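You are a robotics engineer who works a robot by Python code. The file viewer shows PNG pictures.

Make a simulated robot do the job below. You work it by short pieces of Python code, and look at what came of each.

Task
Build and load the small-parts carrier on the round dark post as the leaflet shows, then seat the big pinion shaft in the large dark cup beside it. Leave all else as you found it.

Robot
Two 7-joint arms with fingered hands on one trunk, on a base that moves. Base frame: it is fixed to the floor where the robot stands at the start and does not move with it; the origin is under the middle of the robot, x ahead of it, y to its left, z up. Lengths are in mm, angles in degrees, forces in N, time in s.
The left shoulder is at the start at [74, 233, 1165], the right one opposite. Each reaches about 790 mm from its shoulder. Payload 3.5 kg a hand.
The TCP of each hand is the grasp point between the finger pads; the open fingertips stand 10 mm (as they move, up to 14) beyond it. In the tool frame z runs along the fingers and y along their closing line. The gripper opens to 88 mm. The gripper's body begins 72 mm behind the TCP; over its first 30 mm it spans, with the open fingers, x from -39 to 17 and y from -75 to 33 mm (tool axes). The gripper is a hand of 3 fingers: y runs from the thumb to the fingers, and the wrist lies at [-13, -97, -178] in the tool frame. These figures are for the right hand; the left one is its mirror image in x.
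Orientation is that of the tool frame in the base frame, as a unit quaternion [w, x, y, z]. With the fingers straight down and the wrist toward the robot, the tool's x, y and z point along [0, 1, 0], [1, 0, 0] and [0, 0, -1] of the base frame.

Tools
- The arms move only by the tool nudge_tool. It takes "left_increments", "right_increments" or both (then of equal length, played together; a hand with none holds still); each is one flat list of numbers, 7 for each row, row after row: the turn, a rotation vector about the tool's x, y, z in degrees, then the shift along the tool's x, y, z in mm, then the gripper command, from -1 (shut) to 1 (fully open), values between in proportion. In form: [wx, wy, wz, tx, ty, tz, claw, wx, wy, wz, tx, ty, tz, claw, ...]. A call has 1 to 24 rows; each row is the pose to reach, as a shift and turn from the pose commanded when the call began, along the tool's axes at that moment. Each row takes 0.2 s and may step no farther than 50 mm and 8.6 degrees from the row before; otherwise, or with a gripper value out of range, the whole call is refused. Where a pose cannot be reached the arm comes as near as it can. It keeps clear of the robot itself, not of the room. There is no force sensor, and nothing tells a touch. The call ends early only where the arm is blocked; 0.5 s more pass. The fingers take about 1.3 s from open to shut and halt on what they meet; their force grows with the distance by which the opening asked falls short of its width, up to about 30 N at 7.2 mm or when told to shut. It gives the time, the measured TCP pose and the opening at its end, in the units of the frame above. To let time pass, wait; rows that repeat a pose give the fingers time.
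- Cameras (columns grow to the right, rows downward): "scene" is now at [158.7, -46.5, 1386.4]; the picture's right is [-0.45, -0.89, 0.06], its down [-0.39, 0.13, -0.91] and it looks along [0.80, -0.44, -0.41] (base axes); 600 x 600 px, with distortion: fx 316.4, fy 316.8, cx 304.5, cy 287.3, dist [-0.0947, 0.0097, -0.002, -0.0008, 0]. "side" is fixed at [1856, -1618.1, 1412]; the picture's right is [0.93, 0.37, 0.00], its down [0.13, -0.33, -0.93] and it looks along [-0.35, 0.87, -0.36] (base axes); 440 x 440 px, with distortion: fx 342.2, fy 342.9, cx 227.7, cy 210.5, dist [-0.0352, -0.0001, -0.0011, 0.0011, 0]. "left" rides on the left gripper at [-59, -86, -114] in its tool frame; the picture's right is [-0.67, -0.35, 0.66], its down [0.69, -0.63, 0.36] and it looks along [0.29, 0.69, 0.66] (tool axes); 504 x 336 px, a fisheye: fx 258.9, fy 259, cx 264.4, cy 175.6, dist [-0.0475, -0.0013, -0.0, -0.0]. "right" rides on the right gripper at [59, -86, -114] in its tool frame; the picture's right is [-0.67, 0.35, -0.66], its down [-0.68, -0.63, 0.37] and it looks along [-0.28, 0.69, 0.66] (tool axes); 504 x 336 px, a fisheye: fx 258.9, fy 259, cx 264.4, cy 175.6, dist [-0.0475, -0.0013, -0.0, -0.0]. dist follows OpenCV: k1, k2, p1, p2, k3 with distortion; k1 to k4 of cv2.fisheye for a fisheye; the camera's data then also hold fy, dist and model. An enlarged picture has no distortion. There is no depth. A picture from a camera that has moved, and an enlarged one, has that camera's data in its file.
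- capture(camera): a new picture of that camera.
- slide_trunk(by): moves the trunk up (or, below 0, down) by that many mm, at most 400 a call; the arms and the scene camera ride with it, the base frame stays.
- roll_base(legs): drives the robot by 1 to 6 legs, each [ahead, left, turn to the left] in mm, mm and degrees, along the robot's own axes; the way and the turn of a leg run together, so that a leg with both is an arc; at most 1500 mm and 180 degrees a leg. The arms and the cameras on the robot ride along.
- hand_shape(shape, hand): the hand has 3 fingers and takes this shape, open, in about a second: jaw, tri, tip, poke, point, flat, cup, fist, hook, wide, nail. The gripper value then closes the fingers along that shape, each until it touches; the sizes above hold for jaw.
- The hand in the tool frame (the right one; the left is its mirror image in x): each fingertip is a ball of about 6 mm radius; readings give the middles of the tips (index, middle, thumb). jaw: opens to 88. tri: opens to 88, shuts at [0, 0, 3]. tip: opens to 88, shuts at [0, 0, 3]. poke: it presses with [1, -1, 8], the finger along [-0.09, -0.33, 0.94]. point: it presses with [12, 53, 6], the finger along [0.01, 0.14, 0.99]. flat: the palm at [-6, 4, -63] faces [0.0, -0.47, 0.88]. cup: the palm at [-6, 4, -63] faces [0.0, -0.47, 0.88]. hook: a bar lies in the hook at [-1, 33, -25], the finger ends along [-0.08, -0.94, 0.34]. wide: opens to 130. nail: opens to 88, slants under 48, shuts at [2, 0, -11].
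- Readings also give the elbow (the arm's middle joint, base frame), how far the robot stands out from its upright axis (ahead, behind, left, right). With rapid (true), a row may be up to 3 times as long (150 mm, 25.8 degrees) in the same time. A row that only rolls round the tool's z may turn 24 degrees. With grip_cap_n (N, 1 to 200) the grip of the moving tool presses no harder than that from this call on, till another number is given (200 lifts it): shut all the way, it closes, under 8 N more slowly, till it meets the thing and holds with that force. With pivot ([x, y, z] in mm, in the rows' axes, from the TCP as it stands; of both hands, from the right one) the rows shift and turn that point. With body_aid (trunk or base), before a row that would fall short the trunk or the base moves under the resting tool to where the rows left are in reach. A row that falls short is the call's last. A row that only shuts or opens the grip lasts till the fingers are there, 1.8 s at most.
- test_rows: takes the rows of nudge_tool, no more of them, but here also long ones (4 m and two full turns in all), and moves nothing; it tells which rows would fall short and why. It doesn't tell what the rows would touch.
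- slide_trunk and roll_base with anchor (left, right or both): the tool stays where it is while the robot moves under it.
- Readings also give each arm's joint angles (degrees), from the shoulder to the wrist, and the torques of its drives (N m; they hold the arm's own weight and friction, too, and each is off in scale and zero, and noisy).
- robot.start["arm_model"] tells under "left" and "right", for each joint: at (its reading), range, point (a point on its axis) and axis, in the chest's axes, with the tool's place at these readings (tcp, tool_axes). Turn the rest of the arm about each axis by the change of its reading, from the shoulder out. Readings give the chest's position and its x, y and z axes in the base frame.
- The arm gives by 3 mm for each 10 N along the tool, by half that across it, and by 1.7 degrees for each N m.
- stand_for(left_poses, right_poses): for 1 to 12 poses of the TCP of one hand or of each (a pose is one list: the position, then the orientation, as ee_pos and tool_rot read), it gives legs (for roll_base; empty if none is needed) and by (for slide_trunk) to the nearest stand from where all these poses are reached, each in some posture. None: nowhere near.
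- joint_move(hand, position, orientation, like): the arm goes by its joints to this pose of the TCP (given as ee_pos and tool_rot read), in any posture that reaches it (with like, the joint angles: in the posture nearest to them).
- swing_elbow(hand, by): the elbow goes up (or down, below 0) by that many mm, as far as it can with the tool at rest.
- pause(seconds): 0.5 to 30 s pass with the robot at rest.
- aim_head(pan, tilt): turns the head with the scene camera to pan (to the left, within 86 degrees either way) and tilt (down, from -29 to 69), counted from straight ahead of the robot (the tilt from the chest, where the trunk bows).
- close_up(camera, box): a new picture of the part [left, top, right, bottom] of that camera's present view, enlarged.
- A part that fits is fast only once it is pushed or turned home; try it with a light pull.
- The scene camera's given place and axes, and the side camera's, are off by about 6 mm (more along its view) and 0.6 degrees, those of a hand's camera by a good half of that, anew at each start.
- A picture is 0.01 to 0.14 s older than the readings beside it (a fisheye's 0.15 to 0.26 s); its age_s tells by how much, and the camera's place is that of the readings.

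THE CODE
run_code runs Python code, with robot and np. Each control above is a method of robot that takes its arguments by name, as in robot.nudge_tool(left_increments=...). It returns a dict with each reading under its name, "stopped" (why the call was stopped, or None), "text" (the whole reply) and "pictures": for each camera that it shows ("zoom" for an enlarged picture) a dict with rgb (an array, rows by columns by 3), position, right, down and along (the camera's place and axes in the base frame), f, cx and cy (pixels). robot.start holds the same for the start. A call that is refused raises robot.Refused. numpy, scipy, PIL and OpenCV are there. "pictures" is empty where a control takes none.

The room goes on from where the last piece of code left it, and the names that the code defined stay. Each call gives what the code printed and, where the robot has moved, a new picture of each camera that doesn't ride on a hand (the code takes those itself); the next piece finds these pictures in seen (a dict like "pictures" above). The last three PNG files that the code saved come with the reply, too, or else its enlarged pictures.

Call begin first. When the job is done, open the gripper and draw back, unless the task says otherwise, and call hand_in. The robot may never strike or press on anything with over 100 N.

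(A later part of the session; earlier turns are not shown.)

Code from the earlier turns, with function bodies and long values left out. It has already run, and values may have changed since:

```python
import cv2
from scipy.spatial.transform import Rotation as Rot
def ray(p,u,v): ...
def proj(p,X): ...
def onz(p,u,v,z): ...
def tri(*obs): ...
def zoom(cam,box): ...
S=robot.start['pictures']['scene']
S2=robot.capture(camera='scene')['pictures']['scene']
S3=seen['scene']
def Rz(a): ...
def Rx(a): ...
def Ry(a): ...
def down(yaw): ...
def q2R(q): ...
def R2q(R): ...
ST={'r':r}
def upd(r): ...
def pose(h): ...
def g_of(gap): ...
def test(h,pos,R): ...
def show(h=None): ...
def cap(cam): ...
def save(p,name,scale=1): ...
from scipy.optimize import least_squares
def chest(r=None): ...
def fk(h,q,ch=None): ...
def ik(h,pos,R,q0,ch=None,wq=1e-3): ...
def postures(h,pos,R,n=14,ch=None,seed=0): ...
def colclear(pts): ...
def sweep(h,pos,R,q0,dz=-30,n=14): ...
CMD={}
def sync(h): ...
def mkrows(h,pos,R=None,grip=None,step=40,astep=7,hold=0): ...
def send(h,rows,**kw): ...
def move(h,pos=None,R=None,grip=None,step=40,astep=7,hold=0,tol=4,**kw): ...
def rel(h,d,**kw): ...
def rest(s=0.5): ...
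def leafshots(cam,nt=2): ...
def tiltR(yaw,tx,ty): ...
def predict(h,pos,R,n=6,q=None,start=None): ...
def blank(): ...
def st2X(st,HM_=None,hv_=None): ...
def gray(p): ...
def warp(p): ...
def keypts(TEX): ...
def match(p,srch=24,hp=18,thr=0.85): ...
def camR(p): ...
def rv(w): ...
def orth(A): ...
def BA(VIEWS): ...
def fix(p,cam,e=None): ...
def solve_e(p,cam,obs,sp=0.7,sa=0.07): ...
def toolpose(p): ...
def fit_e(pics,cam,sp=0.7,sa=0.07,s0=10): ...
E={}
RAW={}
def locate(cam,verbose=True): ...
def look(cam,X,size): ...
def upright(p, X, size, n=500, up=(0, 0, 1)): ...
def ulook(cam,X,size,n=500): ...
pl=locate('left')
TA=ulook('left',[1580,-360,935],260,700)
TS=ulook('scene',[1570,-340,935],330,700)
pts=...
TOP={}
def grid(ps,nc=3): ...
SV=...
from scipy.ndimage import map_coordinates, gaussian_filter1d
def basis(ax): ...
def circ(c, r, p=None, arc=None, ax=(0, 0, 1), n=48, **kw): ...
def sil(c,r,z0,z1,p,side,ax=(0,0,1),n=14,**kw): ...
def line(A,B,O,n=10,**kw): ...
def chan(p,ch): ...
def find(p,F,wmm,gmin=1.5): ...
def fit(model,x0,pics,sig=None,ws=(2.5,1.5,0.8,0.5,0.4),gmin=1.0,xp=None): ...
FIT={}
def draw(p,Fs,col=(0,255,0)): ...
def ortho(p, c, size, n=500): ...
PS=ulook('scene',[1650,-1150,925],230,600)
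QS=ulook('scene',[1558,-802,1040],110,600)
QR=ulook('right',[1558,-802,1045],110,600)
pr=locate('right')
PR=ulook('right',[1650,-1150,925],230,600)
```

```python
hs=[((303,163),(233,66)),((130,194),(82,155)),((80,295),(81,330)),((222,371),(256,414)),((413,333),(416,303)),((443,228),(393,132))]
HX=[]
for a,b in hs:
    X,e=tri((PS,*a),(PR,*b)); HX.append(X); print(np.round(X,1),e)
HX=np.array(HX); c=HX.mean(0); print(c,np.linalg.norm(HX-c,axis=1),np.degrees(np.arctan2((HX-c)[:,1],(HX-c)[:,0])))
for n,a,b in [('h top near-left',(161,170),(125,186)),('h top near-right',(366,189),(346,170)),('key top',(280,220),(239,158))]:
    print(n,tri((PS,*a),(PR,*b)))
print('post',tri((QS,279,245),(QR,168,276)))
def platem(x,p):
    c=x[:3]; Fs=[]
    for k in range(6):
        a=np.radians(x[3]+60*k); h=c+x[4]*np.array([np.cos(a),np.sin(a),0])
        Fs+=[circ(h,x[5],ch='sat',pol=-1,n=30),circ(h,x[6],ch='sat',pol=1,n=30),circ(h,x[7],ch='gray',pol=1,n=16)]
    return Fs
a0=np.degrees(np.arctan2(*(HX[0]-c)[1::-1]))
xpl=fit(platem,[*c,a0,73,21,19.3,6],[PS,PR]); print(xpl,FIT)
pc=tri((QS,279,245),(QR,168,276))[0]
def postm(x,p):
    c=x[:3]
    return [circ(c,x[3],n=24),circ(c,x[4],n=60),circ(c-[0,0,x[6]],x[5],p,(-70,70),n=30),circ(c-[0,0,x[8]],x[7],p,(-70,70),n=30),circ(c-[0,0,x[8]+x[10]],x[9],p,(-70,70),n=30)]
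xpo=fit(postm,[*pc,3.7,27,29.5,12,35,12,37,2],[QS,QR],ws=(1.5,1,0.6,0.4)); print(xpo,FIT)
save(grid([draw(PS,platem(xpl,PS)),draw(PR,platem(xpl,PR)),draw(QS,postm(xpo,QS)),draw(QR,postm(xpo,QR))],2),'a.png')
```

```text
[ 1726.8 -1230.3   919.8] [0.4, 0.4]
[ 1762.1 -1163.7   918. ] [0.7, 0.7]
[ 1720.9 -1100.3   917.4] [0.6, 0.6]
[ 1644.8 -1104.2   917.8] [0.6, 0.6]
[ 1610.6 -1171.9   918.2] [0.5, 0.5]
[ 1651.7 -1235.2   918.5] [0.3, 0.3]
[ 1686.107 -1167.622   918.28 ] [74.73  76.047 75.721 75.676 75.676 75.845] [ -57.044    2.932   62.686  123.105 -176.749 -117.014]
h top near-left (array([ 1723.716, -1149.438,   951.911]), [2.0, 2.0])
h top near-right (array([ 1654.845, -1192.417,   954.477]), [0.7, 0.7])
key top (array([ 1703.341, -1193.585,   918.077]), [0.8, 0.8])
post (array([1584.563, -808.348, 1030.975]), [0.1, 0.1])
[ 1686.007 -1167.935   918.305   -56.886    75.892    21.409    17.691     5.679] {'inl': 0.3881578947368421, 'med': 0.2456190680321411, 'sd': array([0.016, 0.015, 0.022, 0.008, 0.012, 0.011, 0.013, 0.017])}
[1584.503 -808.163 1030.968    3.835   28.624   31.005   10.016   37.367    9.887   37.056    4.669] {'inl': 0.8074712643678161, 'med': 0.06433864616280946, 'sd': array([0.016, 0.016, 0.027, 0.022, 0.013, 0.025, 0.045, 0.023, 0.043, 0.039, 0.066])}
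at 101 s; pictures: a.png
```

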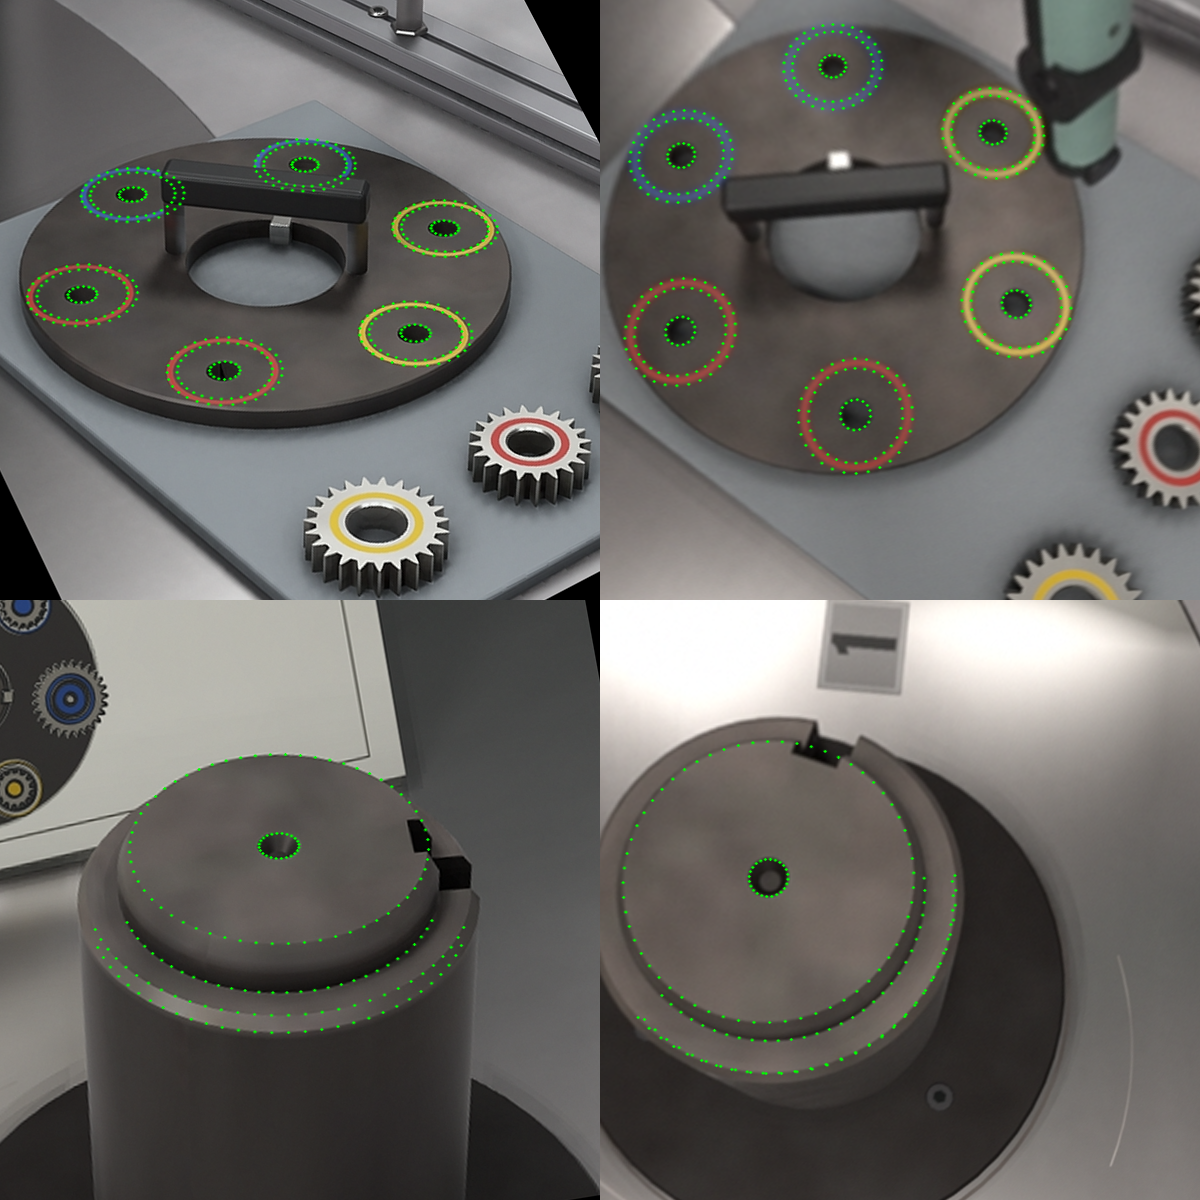

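```python
POST=xpo[:3].copy()
def notchm(x,p):
    a=np.radians(x[0]); u=np.array([np.cos(a),np.sin(a),0]); v=np.array([-u[1],u[0],0]); c=POST
    Fs=[line(c+u*x[2]-v*3.5,c+u*x[2]+v*3.5,u,ch='gray',pol=-1)]
    for s_ in(1,-1):
        Fs+=[line(c+u*(x[2]+.5)+s_*v*x[1],c+u*27.8+s_*v*x[1],s_*v,n=5,ch='gray',pol=1),line(c+u*33.5+s_*v*x[1]-[0,0,10],c+u*36.5+s_*v*x[1]-[0,0,10],s_*v,n=5,ch='gray',pol=1)]
    return Fs
c1=onz(QR,192,153,1031)-POST;c2=onz(QR,237,167,1031)-POST; m=(c1+c2)/2; print(c1,c2,np.degrees(np.arctan2(m[1],m[0])),np.linalg.norm(m),np.linalg.norm(c1-c2))
xn=fit(notchm,[np.degrees(np.arctan2(m[1],m[0])),4.5,np.linalg.norm(m)],[QR],ws=(1,0.6,0.4)); print(xn,FIT)
HS=ulook('scene',[1686,-1168,935],110,600) if False else None
locate('scene'); HS=ulook('scene',[1686,-1168,935],110,600); HR=ulook('right',[1686,-1168,935],110,600)
save(grid([HS,HR,draw(QR,notchm(xn,QR)),draw(QS,notchm(xn,QS))],2),'a.png')
```

```text
[ -2.286 -26.264   0.032] [-11.633 -23.907   0.032] -105.50631772958815 26.032918462182852 9.639270575549727
[-105.169    4.779   26.194] {'inl': 0.9, 'med': 0.024862764862946918, 'sd': array([0.045, 0.023, 0.032])}
loc scene [ 0.14  1.18 -0.18 -0.03 -0.   -0.08] n 195 res 0.05
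at 101 s; pictures: a.png
```

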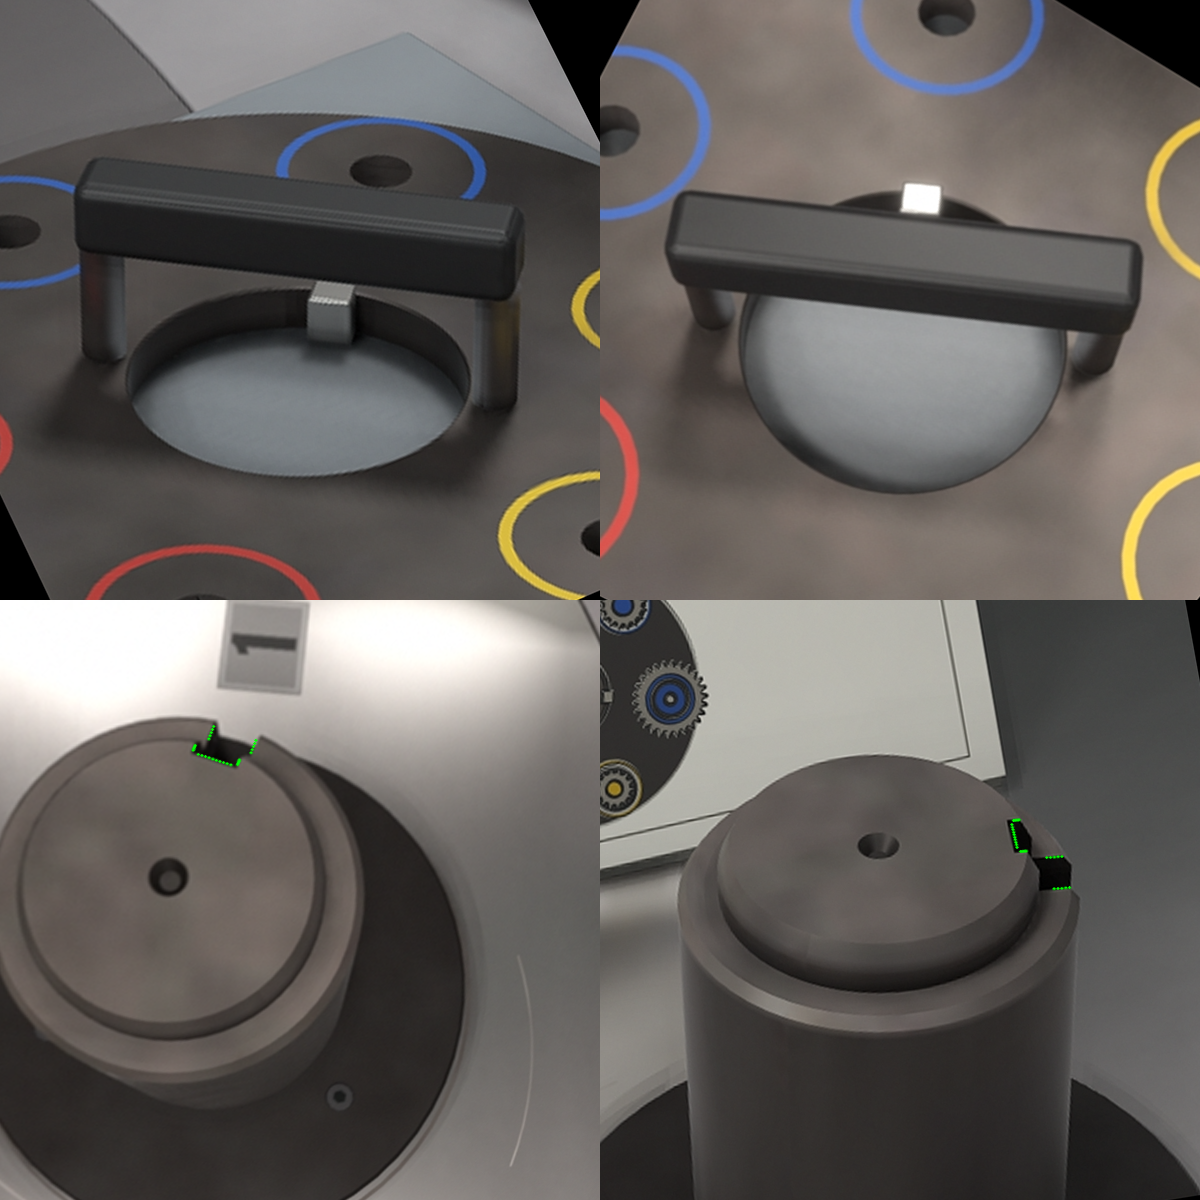

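```python
def platem(x,p):
    c=x[:3]; Fs=[]
    for k in range(6):
        a=np.radians(x[3]+60*k); h=c+x[4]*np.array([np.cos(a),np.sin(a),0])
        Fs+=[circ(h,x[5],ch='sat',pol=-1,n=40),circ(h,x[6],ch='sat',pol=1,n=40),circ(h,x[7],ch='gray',pol=1,n=20)]
    return Fs+[circ(c,x[8],p,(-70,70),ch='gray',pol=-1)]
xpl=fit(platem,[*xpl[:5],21,19,6,31.5],[HS,HR],ws=(1.5,1,0.6,0.4)); print(xpl,FIT)
u=np.array([np.cos(np.radians(xpl[3])),np.sin(np.radians(xpl[3])),0]); v=np.array([-u[1],u[0],0])
for a,b in [((92,158),(82,192)),((515,300),(528,333)),((80,250),(75,281)),((518,205),(535,243)),((312,290),(303,185)),((354,291),(340,186)),((308,304),(302,211)),((349,307),(339,213)),((308,340),(302,211))]:
    X,e=tri((HS,*a),(HR,*b)); d=X-xpl[:3]; print(np.round([d@u,d@v,d[2]],1),e)
print('tray z',onz(HS,350,343,910)-xpl[:3])
q=np.array(ST['r']['right_joint angles']);st=CMD['right']
for pos,yaw in [([1686,-1168,1000],-57),([1686,-1168,948],-57),([1686,-1168,1100],-57),([1584.5,-808,1100],-105),([1584.5,-808,1060],-105)]:
    pr=predict('right',pos,down(yaw),q=q,start=st); print(pr); q=pr['q']; st=(np.array(pos,float),down(yaw))
blank()
```

```text
[ 1686.192 -1168.058   917.923   -57.264    75.954    20.675    18.328     6.046    32.213] {'inl': 0.1882716049382716, 'med': 0.11298409809432618, 'sd': array([0.022, 0.026, 0.03 , 0.011, 0.024, 0.02 , 0.019, 0.026, 0.031])}
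[ 5.4 39.5 38.8] [0.8, 0.8]
[ -5.1 -41.   25.9] [0.1, 0.1]
[-5.6 39.7 25.6] [0.2, 0.2]
[  5.6 -39.4  39.4] [0.2, 0.2]
[33.9  4.5 -2.4] [0.7, 0.7]
[34.5 -3.3 -1.9] [0.5, 0.5]
[27.5  3.9 -1.5] [0.7, 0.7]
[28.  -3.8 -1.4] [0.5, 0.5]
[ 33.8   5.  -13.7] [1.0, 1.0]
tray z [ 10.319 -23.587  -7.923]
{'clear': 95, 'endclear': 155, 'err': np.float64(0.0), 'q': array([  89.,   52., -119.,   31.,  -96.,   59., -134.]), 'elbow': array([ 1353., -1016.,  1240.])}
{'clear': 157, 'endclear': 168, 'err': np.float64(0.0), 'q': array([  81.,   46., -116.,   20.,  -93.,   56., -137.]), 'elbow': array([1360., -999., 1193.])}
{'clear': 152, 'endclear': 153, 'err': np.float64(0.1), 'q': array([  99.,   55., -120.,   31.,  -96.,   69., -143.]), 'elbow': array([ 1346., -1016.,  1292.])}
{'clear': 150, 'endclear': 235, 'err': np.float64(0.1), 'q': array([ 121.,   28., -128.,   63., -100.,  119.,  -77.]), 'elbow': array([1364., -853., 1367.])}
{'clear': 234, 'endclear': 234, 'err': np.float64(0.0), 'q': array([ 117.,   27., -126.,   63., -100.,  115.,  -72.]), 'elbow': array([1373., -856., 1345.])}
at 101 s; pictures: a.png
```

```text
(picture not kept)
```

```python
def quick(cam):
    RAW[cam]=cap(cam); E[cam]=np.zeros(6); return fix(RAW[cam],cam)
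PLG=[76.0,20.7,18.5,6.0,31.8]
def plate6(x,p,rings=range(6),bore=True):
    # x: centre of the top face, yaw of key, tilts about x and y
    R=rv([x[4],x[5],0])@Rz(x[3]); c=x[:3]; ax=R[:,2]; Fs=[]
    for k in rings:
        a=np.radians(60*k); h=c+R@(PLG[0]*np.array([np.cos(a),np.sin(a),0]))
        Fs+=[circ(h,PLG[1],ax=ax,ch='sat',pol=-1,n=40),circ(h,PLG[2],ax=ax,ch='sat',pol=1,n=40)]
    return Fs
def ringlooks(cam,x,size=56,n=260):
    R=Rz(x[3]); out=[]; p=fix(RAW[cam],cam,E[cam]); H,W=p['rgb'].shape[:2]
    for k in range(6):
        a=np.radians(60*k); h=x[:3]+R@(76*np.array([np.cos(a),np.sin(a),0])); u,v=proj(p,h)[0]; d=h-p['position']
        if 10<u<W-10 and 10<v<H-10 and d@p['along']/np.linalg.norm(d)>0.55: out.append(ulook(cam,h,size,n))
    return out
yaw=-57.1
tg=np.array([1686.1,-1168,990])+down(yaw)@[1,0,0]
move('right',tg+[0,0,50],down(yaw),grip=g_of(50)); move('right',tg,step=15); rest(); show('right')
pr=quick('right'); ps_=ringlooks('right',xpl)
x=fit(plate6,[*xpl[:4],0,0],ps_,sig=[3,3,3,1,.1,.1],gmin=1.5); print(x,FIT)
tp,R=toolpose(pr); print('tool',tp,'plate in tool',R.T@(x[:3]-tp),'yaw',np.degrees(np.arctan2(R[1,1],R[0,1])))
save(grid([draw(p,plate6(x,p)) for p in ps_],3),'a.png'); save(pr,'b.png')
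```

```text
right [ 1687.6 -1166.7   991.5] yaw -57.1 z [-0.001, -0.002, -1.0] gap 48.5 elbow [1354.3, -1019.9, 1238.5] q [88.6, 52.1, -118.5, 32.0, -96.9, 58.8, -132.5]
base [1041.7, -631.6, -0.1] out [689.0, 242.0, 580.0, 590.0] chest [1033.6, -632.3, 1216.8] t 104.3
[ 1687.867 -1167.802   919.929   -56.879     0.079    -0.068] {'inl': 0.14965277777777777, 'med': 0.059988097428325504, 'sd': array([0.009, 0.013, 0.022, 0.007, 0.017, 0.016])}
tool [ 1688.703 -1167.084   991.907] plate in tool [-0.959  0.142 71.98 ] yaw -57.11723193028037
at 104 s; pictures: scene, side, a.png, b.png
```

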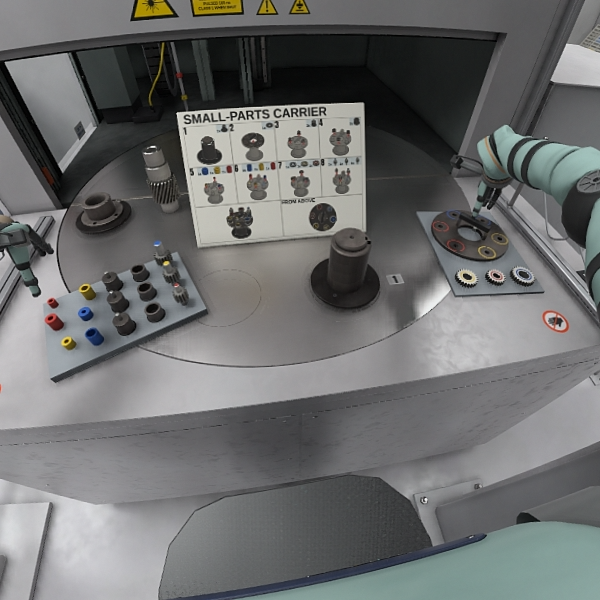

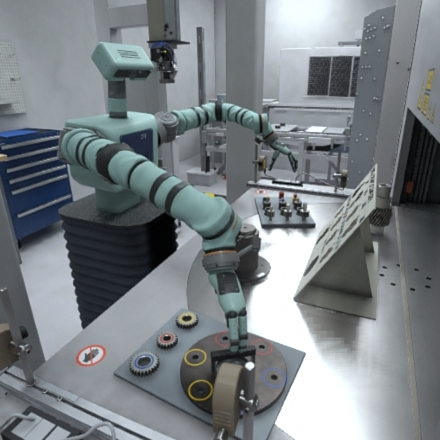

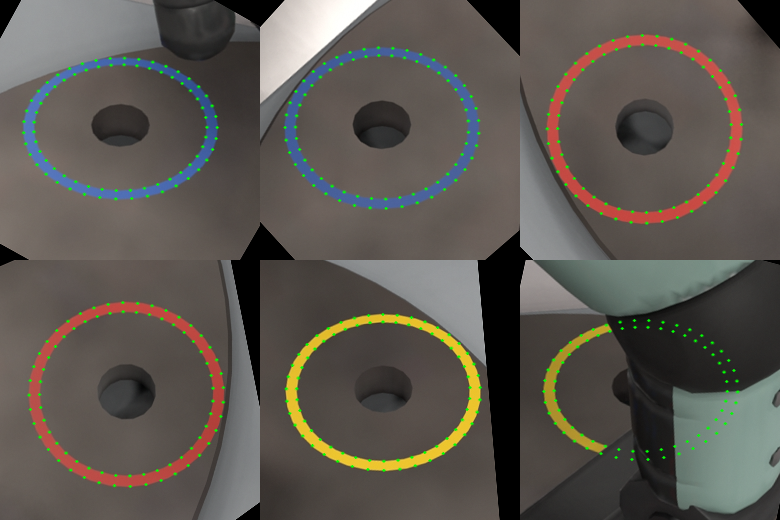

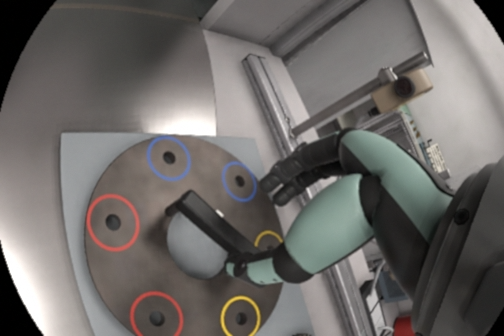

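```python
def grip(h,g,n=1,**kw):
    return send(h,[[0,0,0,0,0,0,g]]*n,**kw)
rel('right',[0,0,-38],step=10)
r=grip('right',-1,2,grip_cap_n=200); print(r['right_finger_gap'],r['right_fingertips'],r['right_joint torques'])
r=rel('right',[0,0,20],step=5); rest(); print(r['right_finger_gap'],r['right_fingertips'],r['right_joint torques']); show('right')
pr=quick('right'); tp,R=toolpose(pr)
x0=np.r_[tp+R@[-1,0,34],x[3],0,0]
ps_=ringlooks('right',x0)
x=fit(plate6,x0,ps_,sig=[3,3,3,1,2,2],gmin=1.5,ws=(4,2.5,1.5,0.8,0.5)); print(x,FIT)
print('tool',tp,'plate in tool',R.T@(x[:3]-tp),'yaw',np.degrees(np.arctan2(R[1,1],R[0,1])),R[:,2])
save(grid([draw(p,plate6(x,p)) for p in ps_],3),'a.png'); save(pr,'b.png'); save(zoom('side',[170,300,290,420]),'c.png')
```

```text
4.5 [[5.5, 4.7, 3.5], [-4.1, 8.0, 3.8], [0.8, -9.7, 0.9]] [15.37, 4.12, 1.71, -1.51, 0.02, -0.12, 0.09]
1.5 [[5.6, 4.8, 2.5], [-9.1, 6.4, 4.0], [-0.9, -8.5, 1.0]] [20.94, 6.64, 2.92, -4.83, -0.73, -0.47, 0.14]
right [ 1686.3 -1167.7   971.8] yaw -57.1 z [-0.004, -0.001, -1.0] gap 1.5 elbow [1349.1, -1019.6, 1232.7] q [87.1, 51.9, -118.4, 32.7, -97.4, 57.0, -130.2]
base [1041.7, -631.6, -0.1] out [683.0, 242.0, 579.0, 576.0] chest [1034.8, -633.4, 1217.3] t 110.8
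[ 1682.085 -1164.04    938.874   -54.268     0.255    -0.319] {'inl': 0.03333333333333333, 'med': 0.18611856382723524, 'sd': array([0.03 , 0.043, 0.072, 0.029, 0.062, 0.048])}
tool [ 1686.865 -1167.164   972.79 ] plate in tool [-2.235 -5.203 33.923] yaw -57.09059639546765 [-0.002 -0.001 -1.   ]
at 111 s; pictures: scene, side, a.png, b.png, c.png
```

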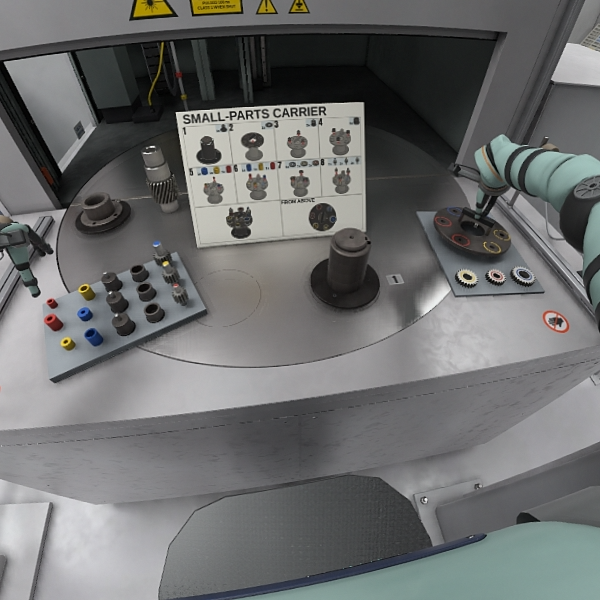

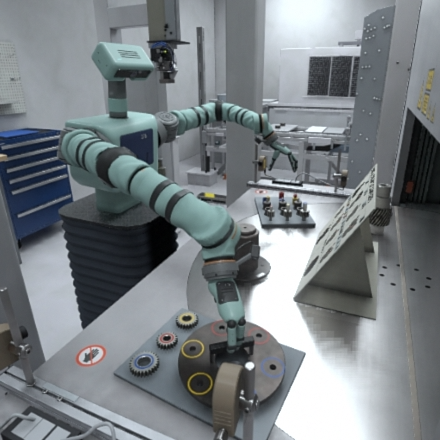

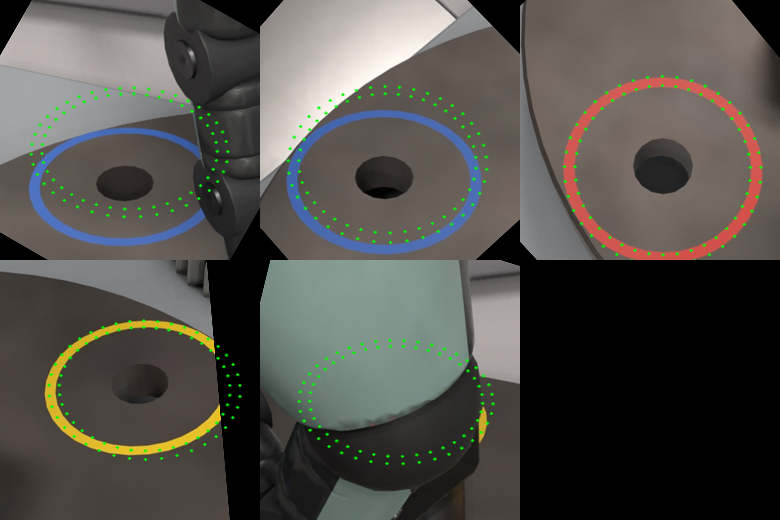

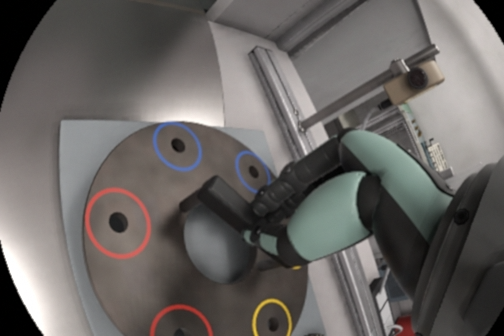

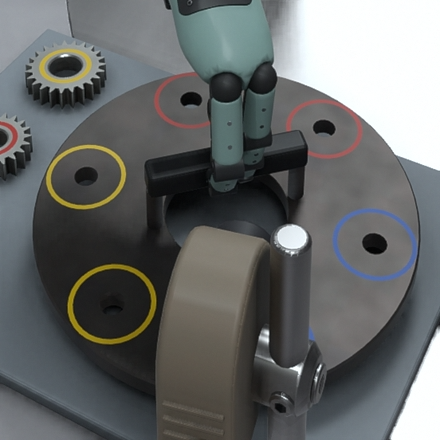

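```python
def pnp_plate(obs,x0):
    def f(x):
        R=rv([x[4],x[5],0])@Rz(x[3]); out=[]
        for p,k,u,v in obs:
            a=np.radians(60*k); out+=list(proj(p,x[:3]+R@(76*np.array([np.cos(a),np.sin(a),0])))[0]-[u,v])
        return out
    s=least_squares(f,x0); return s.x,np.abs(s.fun).max()
x1,e=pnp_plate([(pr,0,254,172),(pr,1,178,145),(pr,2,118,222),(pr,4,272,324)],x0); print(x1,e)
x=fit(plate6,x1,ps_,sig=[3,3,3,1,2,2],gmin=1.5); print(x,FIT)
Rp=rv([x[4],x[5],0])@Rz(x[3]); print('plate in tool',R.T@(x[:3]-tp),'normal in tool',R.T@Rp[:,2])
quick('scene'); quick('side')
save(grid([ulook('scene',tp,120,600),ulook('right',tp,90,600)],2),'a.png')
```

```text
[ 1682.896 -1164.046   935.442   -53.887     4.406     2.091] 0.21337265687992613
[ 1682.593 -1164.118   936.242   -53.752     4.786     2.442] {'inl': 0.12291666666666666, 'med': 0.05806267470363541, 'sd': array([0.013, 0.018, 0.026, 0.011, 0.02 , 0.016])}
plate in tool [-1.844 -4.86  36.554] normal in tool [-0.012  0.093 -0.996]
at 111 s; pictures: a.png
```

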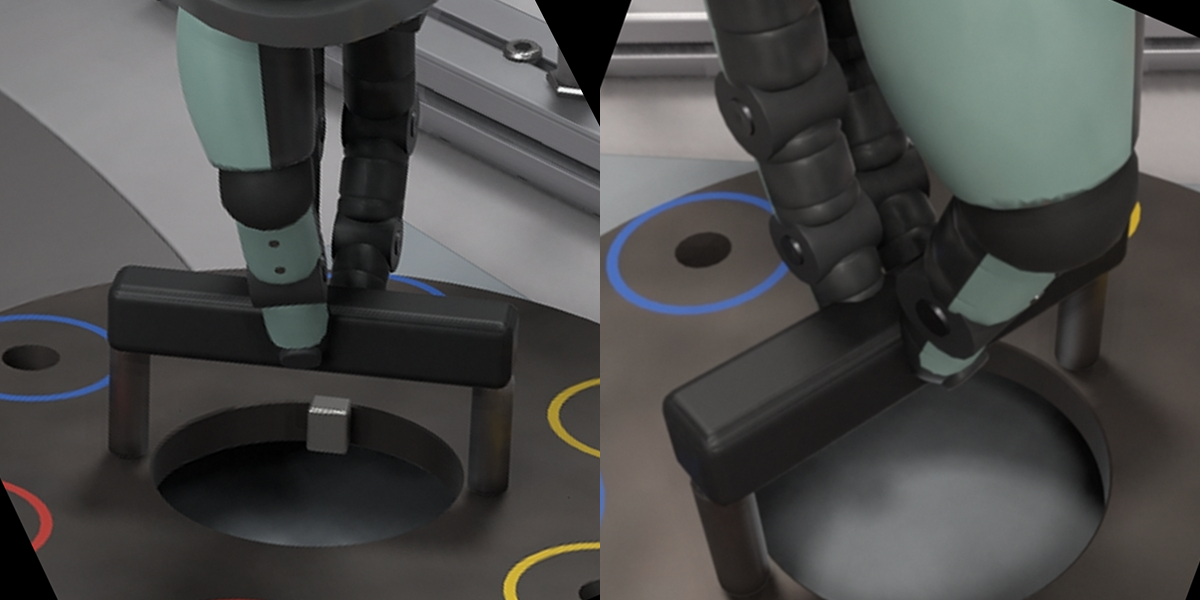

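```python
def plate_in_hand(xt,draw_=False):
    # xt: (centre in tool, rotation in tool)
    pr=quick('right'); tp,R=toolpose(pr); Rp=R@xt[1]
    yaw=np.degrees(np.arctan2(Rp[1,0],Rp[0,0])); w=Rot.from_matrix(Rp@Rz(yaw).T).as_rotvec(degrees=True)
    x0=np.r_[tp+R@xt[0],yaw,w[:2]]; ps=ringlooks('right',x0)
    x=fit(plate6,x0,ps,sig=[3,3,3,2,2,2],gmin=1.5,ws=(3,2,1.2,0.8,0.5))
    Rp=rv([x[4],x[5],0])@Rz(x[3]); out=(R.T@(x[:3]-tp),R.T@Rp)
    print('plate',np.round(x,2),'in tool',np.round(out[0],2),'n',np.round(out[1][:,2],3),'key',np.round(out[1][:,0],3),'inl %.2f med %.2f'%(FIT['inl'],FIT['med']),'gap',ST['r']['right_finger_gap'])
    save(grid([draw(p,plate6(x,p)) for p in ps],5),'a.png')
    return out,x
XT=(R.T@(x[:3]-tp),R.T@Rp)
rest(4); XT,x=plate_in_hand(XT)
rel('right',[0,0,10],step=10); rel('right',[-10,15,0],step=10); rel('right',[10,-15,0],step=10); rest(3); XT,x=plate_in_hand(XT); print(ST['r']['right_fingertips'])
```

```text
plate [ 1679.71 -1160.78   942.47   -53.41     9.57     4.07] in tool [-1.86 -7.73 32.49] n [-0.033  0.178 -0.983] key [0.07  0.982 0.175] inl 0.01 med 0.25 gap 0.0
plate [ 1681.81 -1161.34   950.97   -54.59     7.56     1.55] in tool [-1.89 -8.09 32.6 ] n [-0.052  0.125 -0.991] key [0.047 0.991 0.123] inl 0.01 med 0.08 gap 0.0
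[[4.0, -10.2, -1.5], [-9.1, -7.7, -2.6], [15.7, 14.3, -8.5]]
at 121 s; pictures: scene, side, a.png
```

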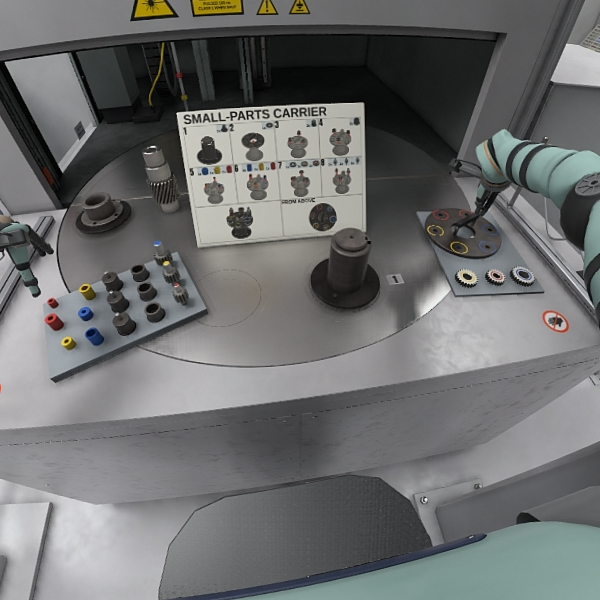

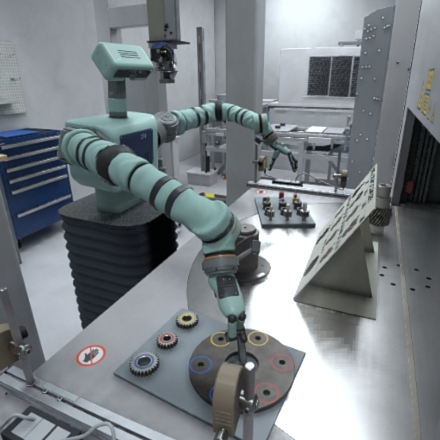

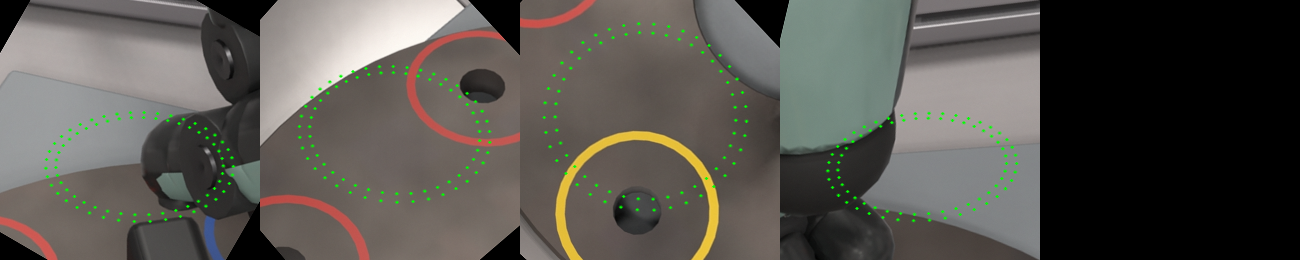

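```python
print(ST['r']['right_joint torques'])
pr=quick('right'); quick('scene'); tp,R=toolpose(pr)
A=ulook('scene',[1680,-1160,935],260,600); B=zoom('side',[170,300,310,440])
save(grid([A,ulook('right',tp,120,600)],2),'a.png'); save(pr,'b.png'); save(B,'c.png')
```

```text
[16.0, 5.29, 2.12, -2.55, -0.31, -0.12, 0.12]
at 121 s; pictures: a.png, b.png, c.png
```

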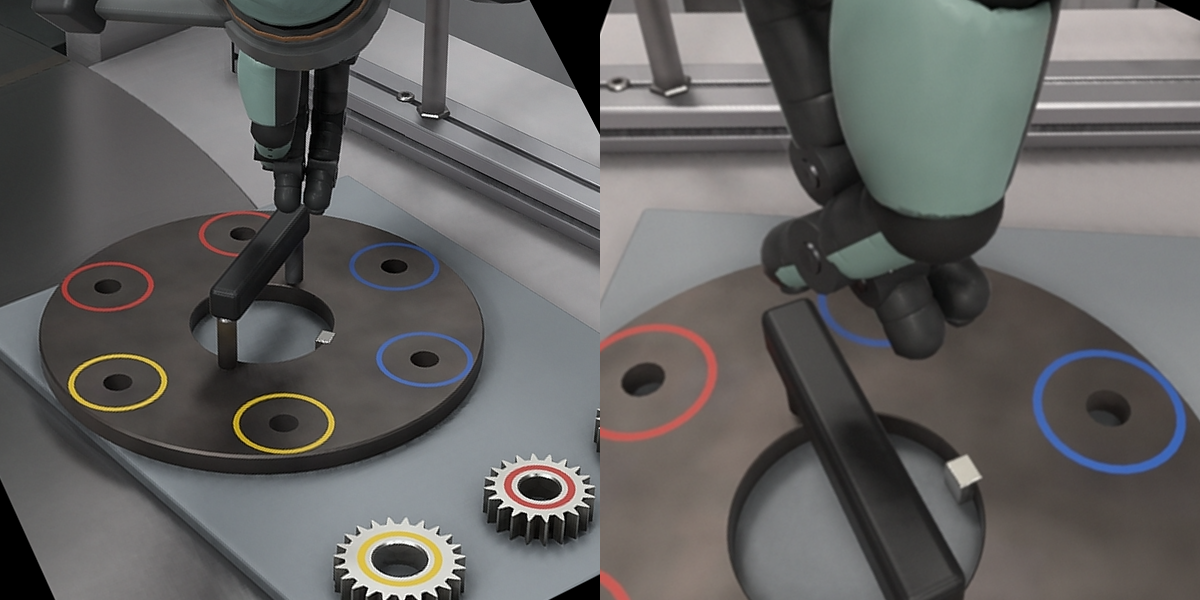

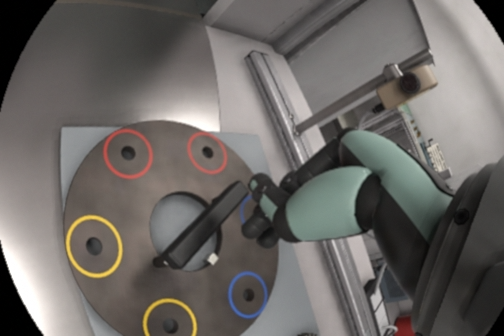

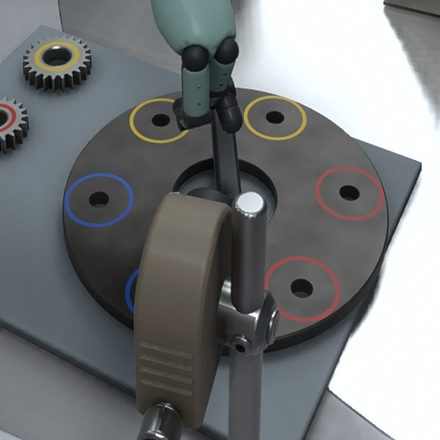

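```python
x1,e=pnp_plate([(pr,0,248,295),(pr,2,208,152),(pr,3,128,153),(pr,4,94,246),(pr,5,170,325)],[1680,-1160,918,-140,0,0]); print(x1,e)
rel('right',[0,0,30]); grip('right',g_of(50),2); rest(); print(ST['r']['right_fingertips'])
pr=quick('right'); ps_=ringlooks('right',x1)
xP=fit(plate6,x1,ps_,sig=[3,3,3,2,2,2],gmin=1.5); print(xP,FIT)
for yaw in (xP[3],xP[3]+180):
    print(yaw,robot.stand_for(right_poses=[[*xP[:2],948,*R2q(down(yaw))],[*xP[:2],1080,*R2q(down(yaw))]])['text'])
    print(test('right',[*xP[:2],950],down(yaw))['text'])
blank()
```

```text
[ 1699.448 -1154.673   918.13   -156.642    -0.531    -0.508] 0.37025284849573836
move err right [-1.96  -1.257 -3.5  ] [ 0.175 -0.187  0.017]
[[5.3, 30.3, 3.7], [-9.6, 30.8, 2.9], [-0.5, -32.1, 2.5]]
[ 1698.001 -1152.803   918.984  -156.735     0.11      0.071] {'inl': 0.16493055555555555, 'med': 0.06577840853206168, 'sd': array([0.009, 0.012, 0.025, 0.007, 0.018, 0.019])}
-156.7349481178816 legs: None
by: None
right hand would fall short: row 1 (row 1: the arm is stretched; short by 59.0 mm and 88.0 degrees; no clear posture reaches the last pose from here; it does with the base 200.0 mm ahead and 0.0 to the left and the trunk moved by -150.0; with body_aid the robot looks for a place from which the rows are in reach)
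right fingertips at the last pose, as now bent (base frame): [[1671.0, -1170.0, 944.0], [1664.0, -1157.0, 945.0], [1726.0, -1141.0, 945.0]]
23.2650518821184 legs: [[0.0, -150.0, 0.0], [0.0, 0.0, 15.0]]
by: -100.0
right hand would fall short: row 1 (row 1: joint 7 at its end (1 is at the shoulder); short by 38.0 mm and 45.0 degrees; the last pose is in reach with the trunk moved by -100.0 mm; with body_aid the robot looks for a place from which the rows are in reach)
right fingertips at the last pose, as now bent (base frame): [[1722.0, -1137.0, 944.0], [1728.0, -1149.0, 945.0], [1667.0, -1166.0, 945.0]]
at 124 s; pictures: scene, side, a.png
```

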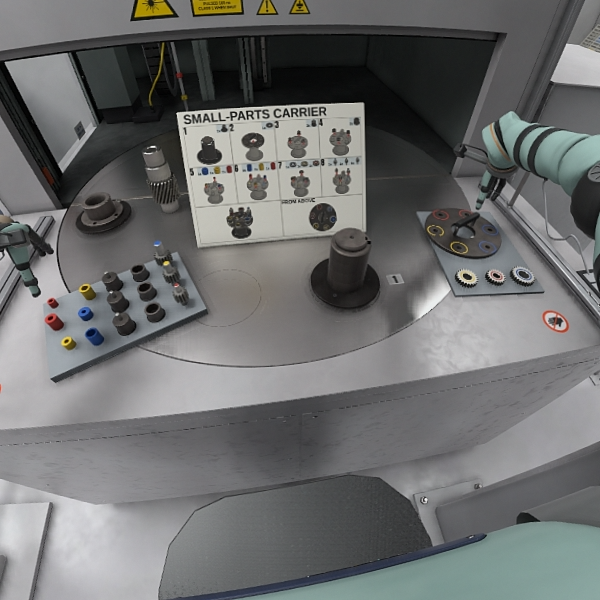

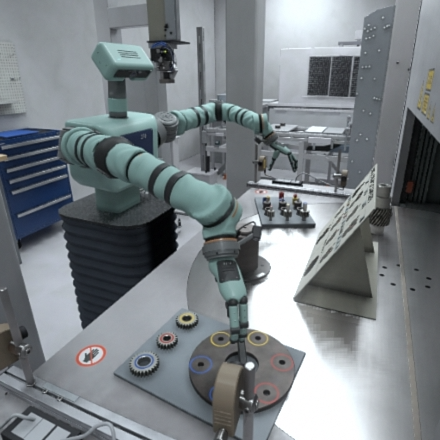

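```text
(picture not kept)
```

```python
move('right',[1670,-1120,1200],down(-50)); move('left',[1540,-330,1230],down(0))
upd(robot.slide_trunk(by=-100)); rest(); sync('left'); sync('right'); show()
for name,pos,yaw in [('pick',[1698,-1153,948],23.3),('lift',[1698,-1153,1100],23.3),('post',[1584.5,-808,1100],74.8),('post',[1584.5,-808,1062],74.8)]:
    print(name)
    for o in postures('right',pos,down(yaw),n=14): print('  %.0f'%o[0],np.round(o[1]),np.round(o[2]))
```

```text
left [1538.4 -328.7 1130.9] yaw 0.0 z [0.001, -0.001, -1.0] gap 87.7 elbow [1239.6, -131.1, 1213.0] q [90.4, 92.3, -48.8, 113.4, 117.3, -99.1, 76.9]
right [ 1669.8 -1119.7  1102.1] yaw -49.8 z [-0.001, -0.003, -1.0] gap 50.1 elbow [1305.7, -1066.6, 1269.9] q [124.6, 74.6, -115.5, 64.4, -116.3, 83.6, -141.2]
base [1041.7, -631.6, -0.1] out [674.0, 242.0, 569.0, 540.0] chest [1066.6, -632.2, 1116.8] t 129.2
pick
lift
post
  54 [110.  71. -81.  85. -72.  80. 118.] [ 1333. -1059.  1233.]
  53 [106.  70. -75.  85. -76.  83. 119.] [ 1337. -1061.  1221.]
  27 [  80.   53.  -25.   84.  137. -118.   13.] [ 1378. -1032.  1108.]
  21 [ 90.  64. -49.  85. 143. -97.  -1.] [ 1355. -1058.  1166.]
  16 [ 141.   -2.  131.   85.  -40. -130.  -69.] [1349. -723. 1284.]
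  8 [ 131.   -9.  114.   85.   -7. -156.  -48.] [1366. -709. 1234.]
  0 [128.  -9. 110.  85.  35. 164.  -8.] [1369. -708. 1223.]
  0 [ 147.   59. -144.   84. -164.  -63.  -55.] [1305. -987. 1347.]
post
  53 [105.  71. -81.  89. -72.  75. 119.] [ 1334. -1066.  1217.]
  51 [ 97.  70. -68.  88. -80.  80. 121.] [ 1340. -1069.  1192.]
  30 [  77.   57.  -32.   87.  134. -106.    5.] [ 1364. -1050.  1104.]
  26 [ 84.  64. -46.  88. 138. -94.  -3.] [ 1353. -1064.  1141.]
  17 [ 137.   -5.  130.   88.  -36. -130.  -73.] [1357. -714. 1260.]
  9 [ 126.  -12.  112.   88.   -3. -155.  -50.] [1371. -702. 1205.]
  0 [123. -13. 108.  88.  39. 164. -10.] [1374. -702. 1193.]
at 129 s; pictures: scene, side
```

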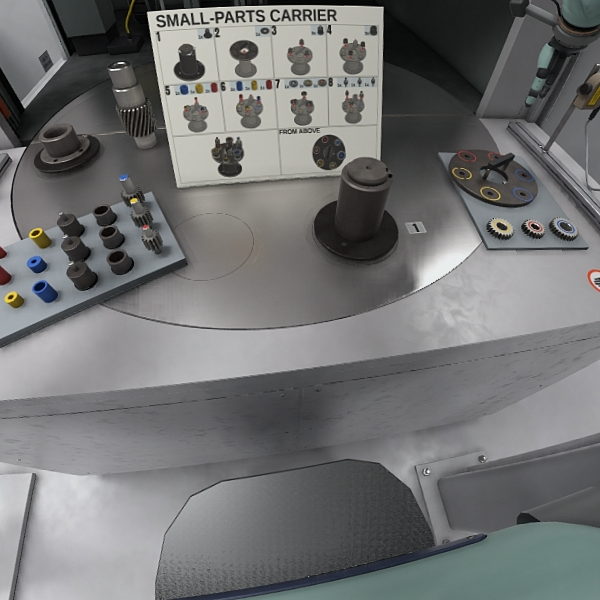

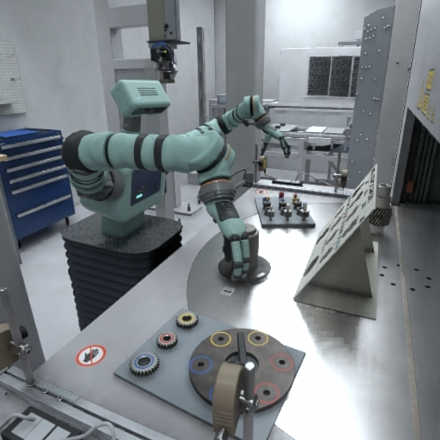

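```python
upd(robot.roll_base(legs=[[15,-50,0]])); rest(); sync('left'); sync('right'); show()
print(colclear(fk('right',ST['r']['right_joint angles'])[2]))
for name,pos,yaw in [('pick',[1698,-1153,948],23.3),('lift',[1698,-1153,1100],23.3)]:
    print(name)
    for o in postures('right',pos,down(yaw),n=16): print('  %.0f'%o[0],np.round(o[1]),np.round(o[2]))
```

```text
left [1553.7 -381.3 1131.8] yaw 0.0 z [0.003, 0.0, -1.0] gap 87.7 elbow [1255.9, -181.2, 1210.1] q [90.4, 92.2, -48.8, 113.4, 117.2, -99.0, 76.8]
right [ 1685.6 -1171.3  1100.6] yaw -49.8 z [-0.003, 0.001, -1.0] gap 50.1 elbow [1323.3, -1116.8, 1267.3] q [124.4, 74.3, -115.5, 63.8, -115.9, 83.7, -141.5]
base [1050.7, -682.0, -0.3] out [674.0, 244.0, 568.0, 541.0] chest [1081.2, -684.7, 1118.0] t 131.2
82.23304109659759
pick
  49 [  61.   49.    7.   51.   86. -102.   -5.] [ 1359. -1107.  1034.]
  49 [ 61.  53.  -1.  51.  92. -97.  -5.] [ 1352. -1119.  1044.]
  49 [  67.   36.   37.   51.   61. -115.  -11.] [ 1390. -1055.  1023.]
  47 [  88.   24.   88.   52.    3. -111.  -39.] [1432. -984. 1087.]
  45 [ 85.  74. -81.  52. -72.  61. 127.] [ 1333. -1150.  1151.]
  44 [  95.   25.  103.   52.  -16. -104.  -49.] [1436. -977. 1117.]
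  44 [ 76.  73. -62.  52. -87.  67. 128.] [ 1331. -1153.  1128.]
  14 [ 71.  32.  49.  51. 150. 118.  85.] [ 1402. -1035.  1029.]
  0 [ 113.   66. -146.   51. -164.  -49.  -49.] [ 1359. -1107.  1218.]
  0 [ 67.  36.  37.  51. 164. 115.  93.] [ 1390. -1055.  1023.]
lift
  37 [ 106.   34.   89.   39.   -9. -117.  -28.] [ 1423. -1006.  1194.]
  37 [ 111.   35.  102.   39.  -27. -111.  -35.] [ 1419. -1002.  1213.]
  37 [101.  72. -75.  39. -90.  87. 120.] [ 1347. -1125.  1206.]
  36 [  89.   43.   37.   39.   58. -128.   -3.] [ 1409. -1056.  1140.]
  36 [  84.   57.   -4.   38.   95. -114.    2.] [ 1380. -1101.  1145.]
  6 [ 87.  46.  28.  38. 158. 126.  91.] [ 1403. -1067.  1138.]
  1 [ 86.  47.  25.  38. 163. 125.  93.] [ 1401. -1071.  1138.]
at 131 s; pictures: scene, side
```

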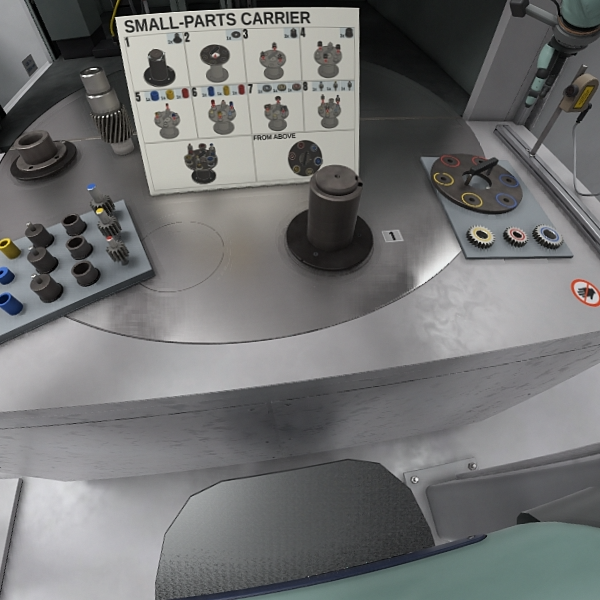

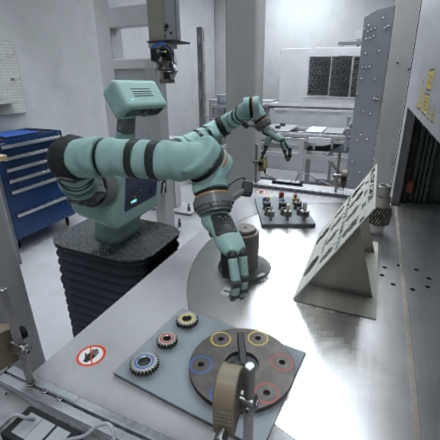

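```python
print('near sensor',tri((S3,588,288),(S,415,235)),tri((S3,588,288),(S2,313,213)),'far sensor',tri((S3,519,190),(S,374,205)),tri((S3,519,190),(S2,218,161)))
print('rail',onz(S3,474,207,935),onz(S3,582,321,935))
move('right',[1670,-1080,1200],down(-40))
tgt=np.array([1670,-1080,1200.]); q,e=ik('right',tgt,down(23),np.array([118,74,-90,60,-95,90,130.]),wq=0.01); print(q,e)
q0=np.array(ST['r']['right_joint angles'])
for s in np.linspace(0,1,7):
    pp,Rr,pts=fk('right',q0+(q-q0)*s); print(np.round(pp),np.round(pts[3]),round(colclear(pts)))
```

```text
near sensor (array([ 1371.709, -1376.688,   985.555]), [3.2, 3.2]) (array([ 1524.181, -1690.049,   768.117]), [8.5, 8.5]) far sensor (array([ 1746.397, -1367.34 ,  1079.6  ]), [5.2, 5.2]) (array([ 1847.778, -1468.7  ,  1020.71 ]), [2.2, 2.2])
rail [ 1879.961 -1325.074   935.   ] [ 1302.908 -1325.091   935.   ]
[119.129  75.202 -86.909  51.954 -90.823  91.618 133.822] 0.0003881140743479603
[ 1665. -1077.  1205.] [ 1309. -1087.  1316.] 90
[ 1693. -1065.  1215.] [ 1313. -1091.  1308.] 90
[ 1712. -1078.  1226.] [ 1316. -1096.  1299.] 89
[ 1712. -1101.  1226.] [ 1319. -1101.  1290.] 88
[ 1696. -1114.  1213.] [ 1320. -1106.  1282.] 86
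[ 1678. -1105.  1199.] [ 1321. -1111.  1273.] 84
[ 1670. -1080.  1200.] [ 1322. -1116.  1265.] 81
at 132 s; pictures: scene, side
```

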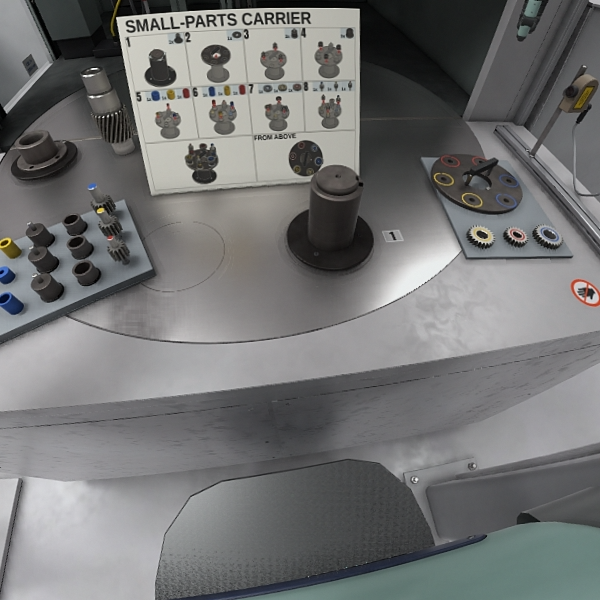

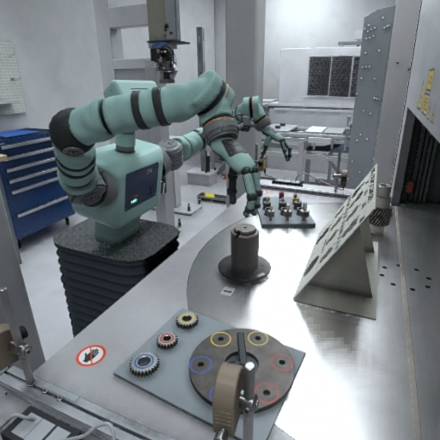

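```python
def jmove(h,pos,R,like):
    upd(robot.joint_move(hand=h,position=[float(a) for a in pos],orientation=R2q(R),like=[float(a) for a in like])); CMD[h]=(np.array(pos,float),R)
jmove('right',tgt,down(23.3),q); rest(); show('right')
yaw=23.3; tg=np.array([1698,-1153,990])+down(yaw)@[1,0,0]
print(predict('right',tg,down(yaw)))
move('right',tg+[0,0,80],down(yaw)); move('right',tg,step=15); rest(); show('right')
pr=quick('right'); ps_=ringlooks('right',xP)
x=fit(plate6,xP,ps_,sig=[3,3,3,1,.1,.1],gmin=1.5,ws=(4,2.5,1.5,0.8,0.5)); print(x,FIT)
tp,R=toolpose(pr); print('tool',tp,'plate in tool',R.T@(x[:3]-tp),'yaw',np.degrees(np.arctan2(R[1,1],R[0,1])))
save(grid([draw(p,plate6(x,p)) for p in ps_],6),'a.png')
```

```text
right [ 1667.9 -1080.5  1200. ] yaw 23.4 z [-0.003, -0.005, -1.0] gap 50.1 elbow [1317.8, -1121.3, 1263.4] q [118.4, 75.8, -84.5, 53.4, -93.0, 93.0, 134.0]
base [1050.7, -682.0, -0.3] out [676.0, 245.0, 569.0, 512.0] chest [1079.3, -683.9, 1117.8] t 137.1
{'clear': 65, 'endclear': 71, 'err': np.float64(0.0), 'q': array([ 89.,  75., -79.,  50., -77.,  67., 127.]), 'elbow': array([ 1332., -1147.,  1166.])}
right [ 1698.9 -1152.4   988.4] yaw 23.4 z [-0.003, -0.005, -1.0] gap 50.1 elbow [1329.1, -1146.2, 1170.0] q [90.4, 76.0, -81.4, 52.0, -75.7, 66.7, 127.2]
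base [1050.7, -682.0, -0.3] out [706.0, 245.0, 569.0, 569.0] chest [1081.2, -683.6, 1117.1] t 141.3
[ 1697.621 -1153.831   918.102  -156.788    -0.072     0.054] {'inl': 0.14895833333333333, 'med': 0.05435581370311227, 'sd': array([0.014, 0.01 , 0.024, 0.008, 0.02 , 0.019])}
tool [ 1697.38  -1151.337   988.608] plate in tool [-2.24  -0.437 70.513] yaw 23.460203328210397
at 141 s; pictures: scene, side, a.png
```

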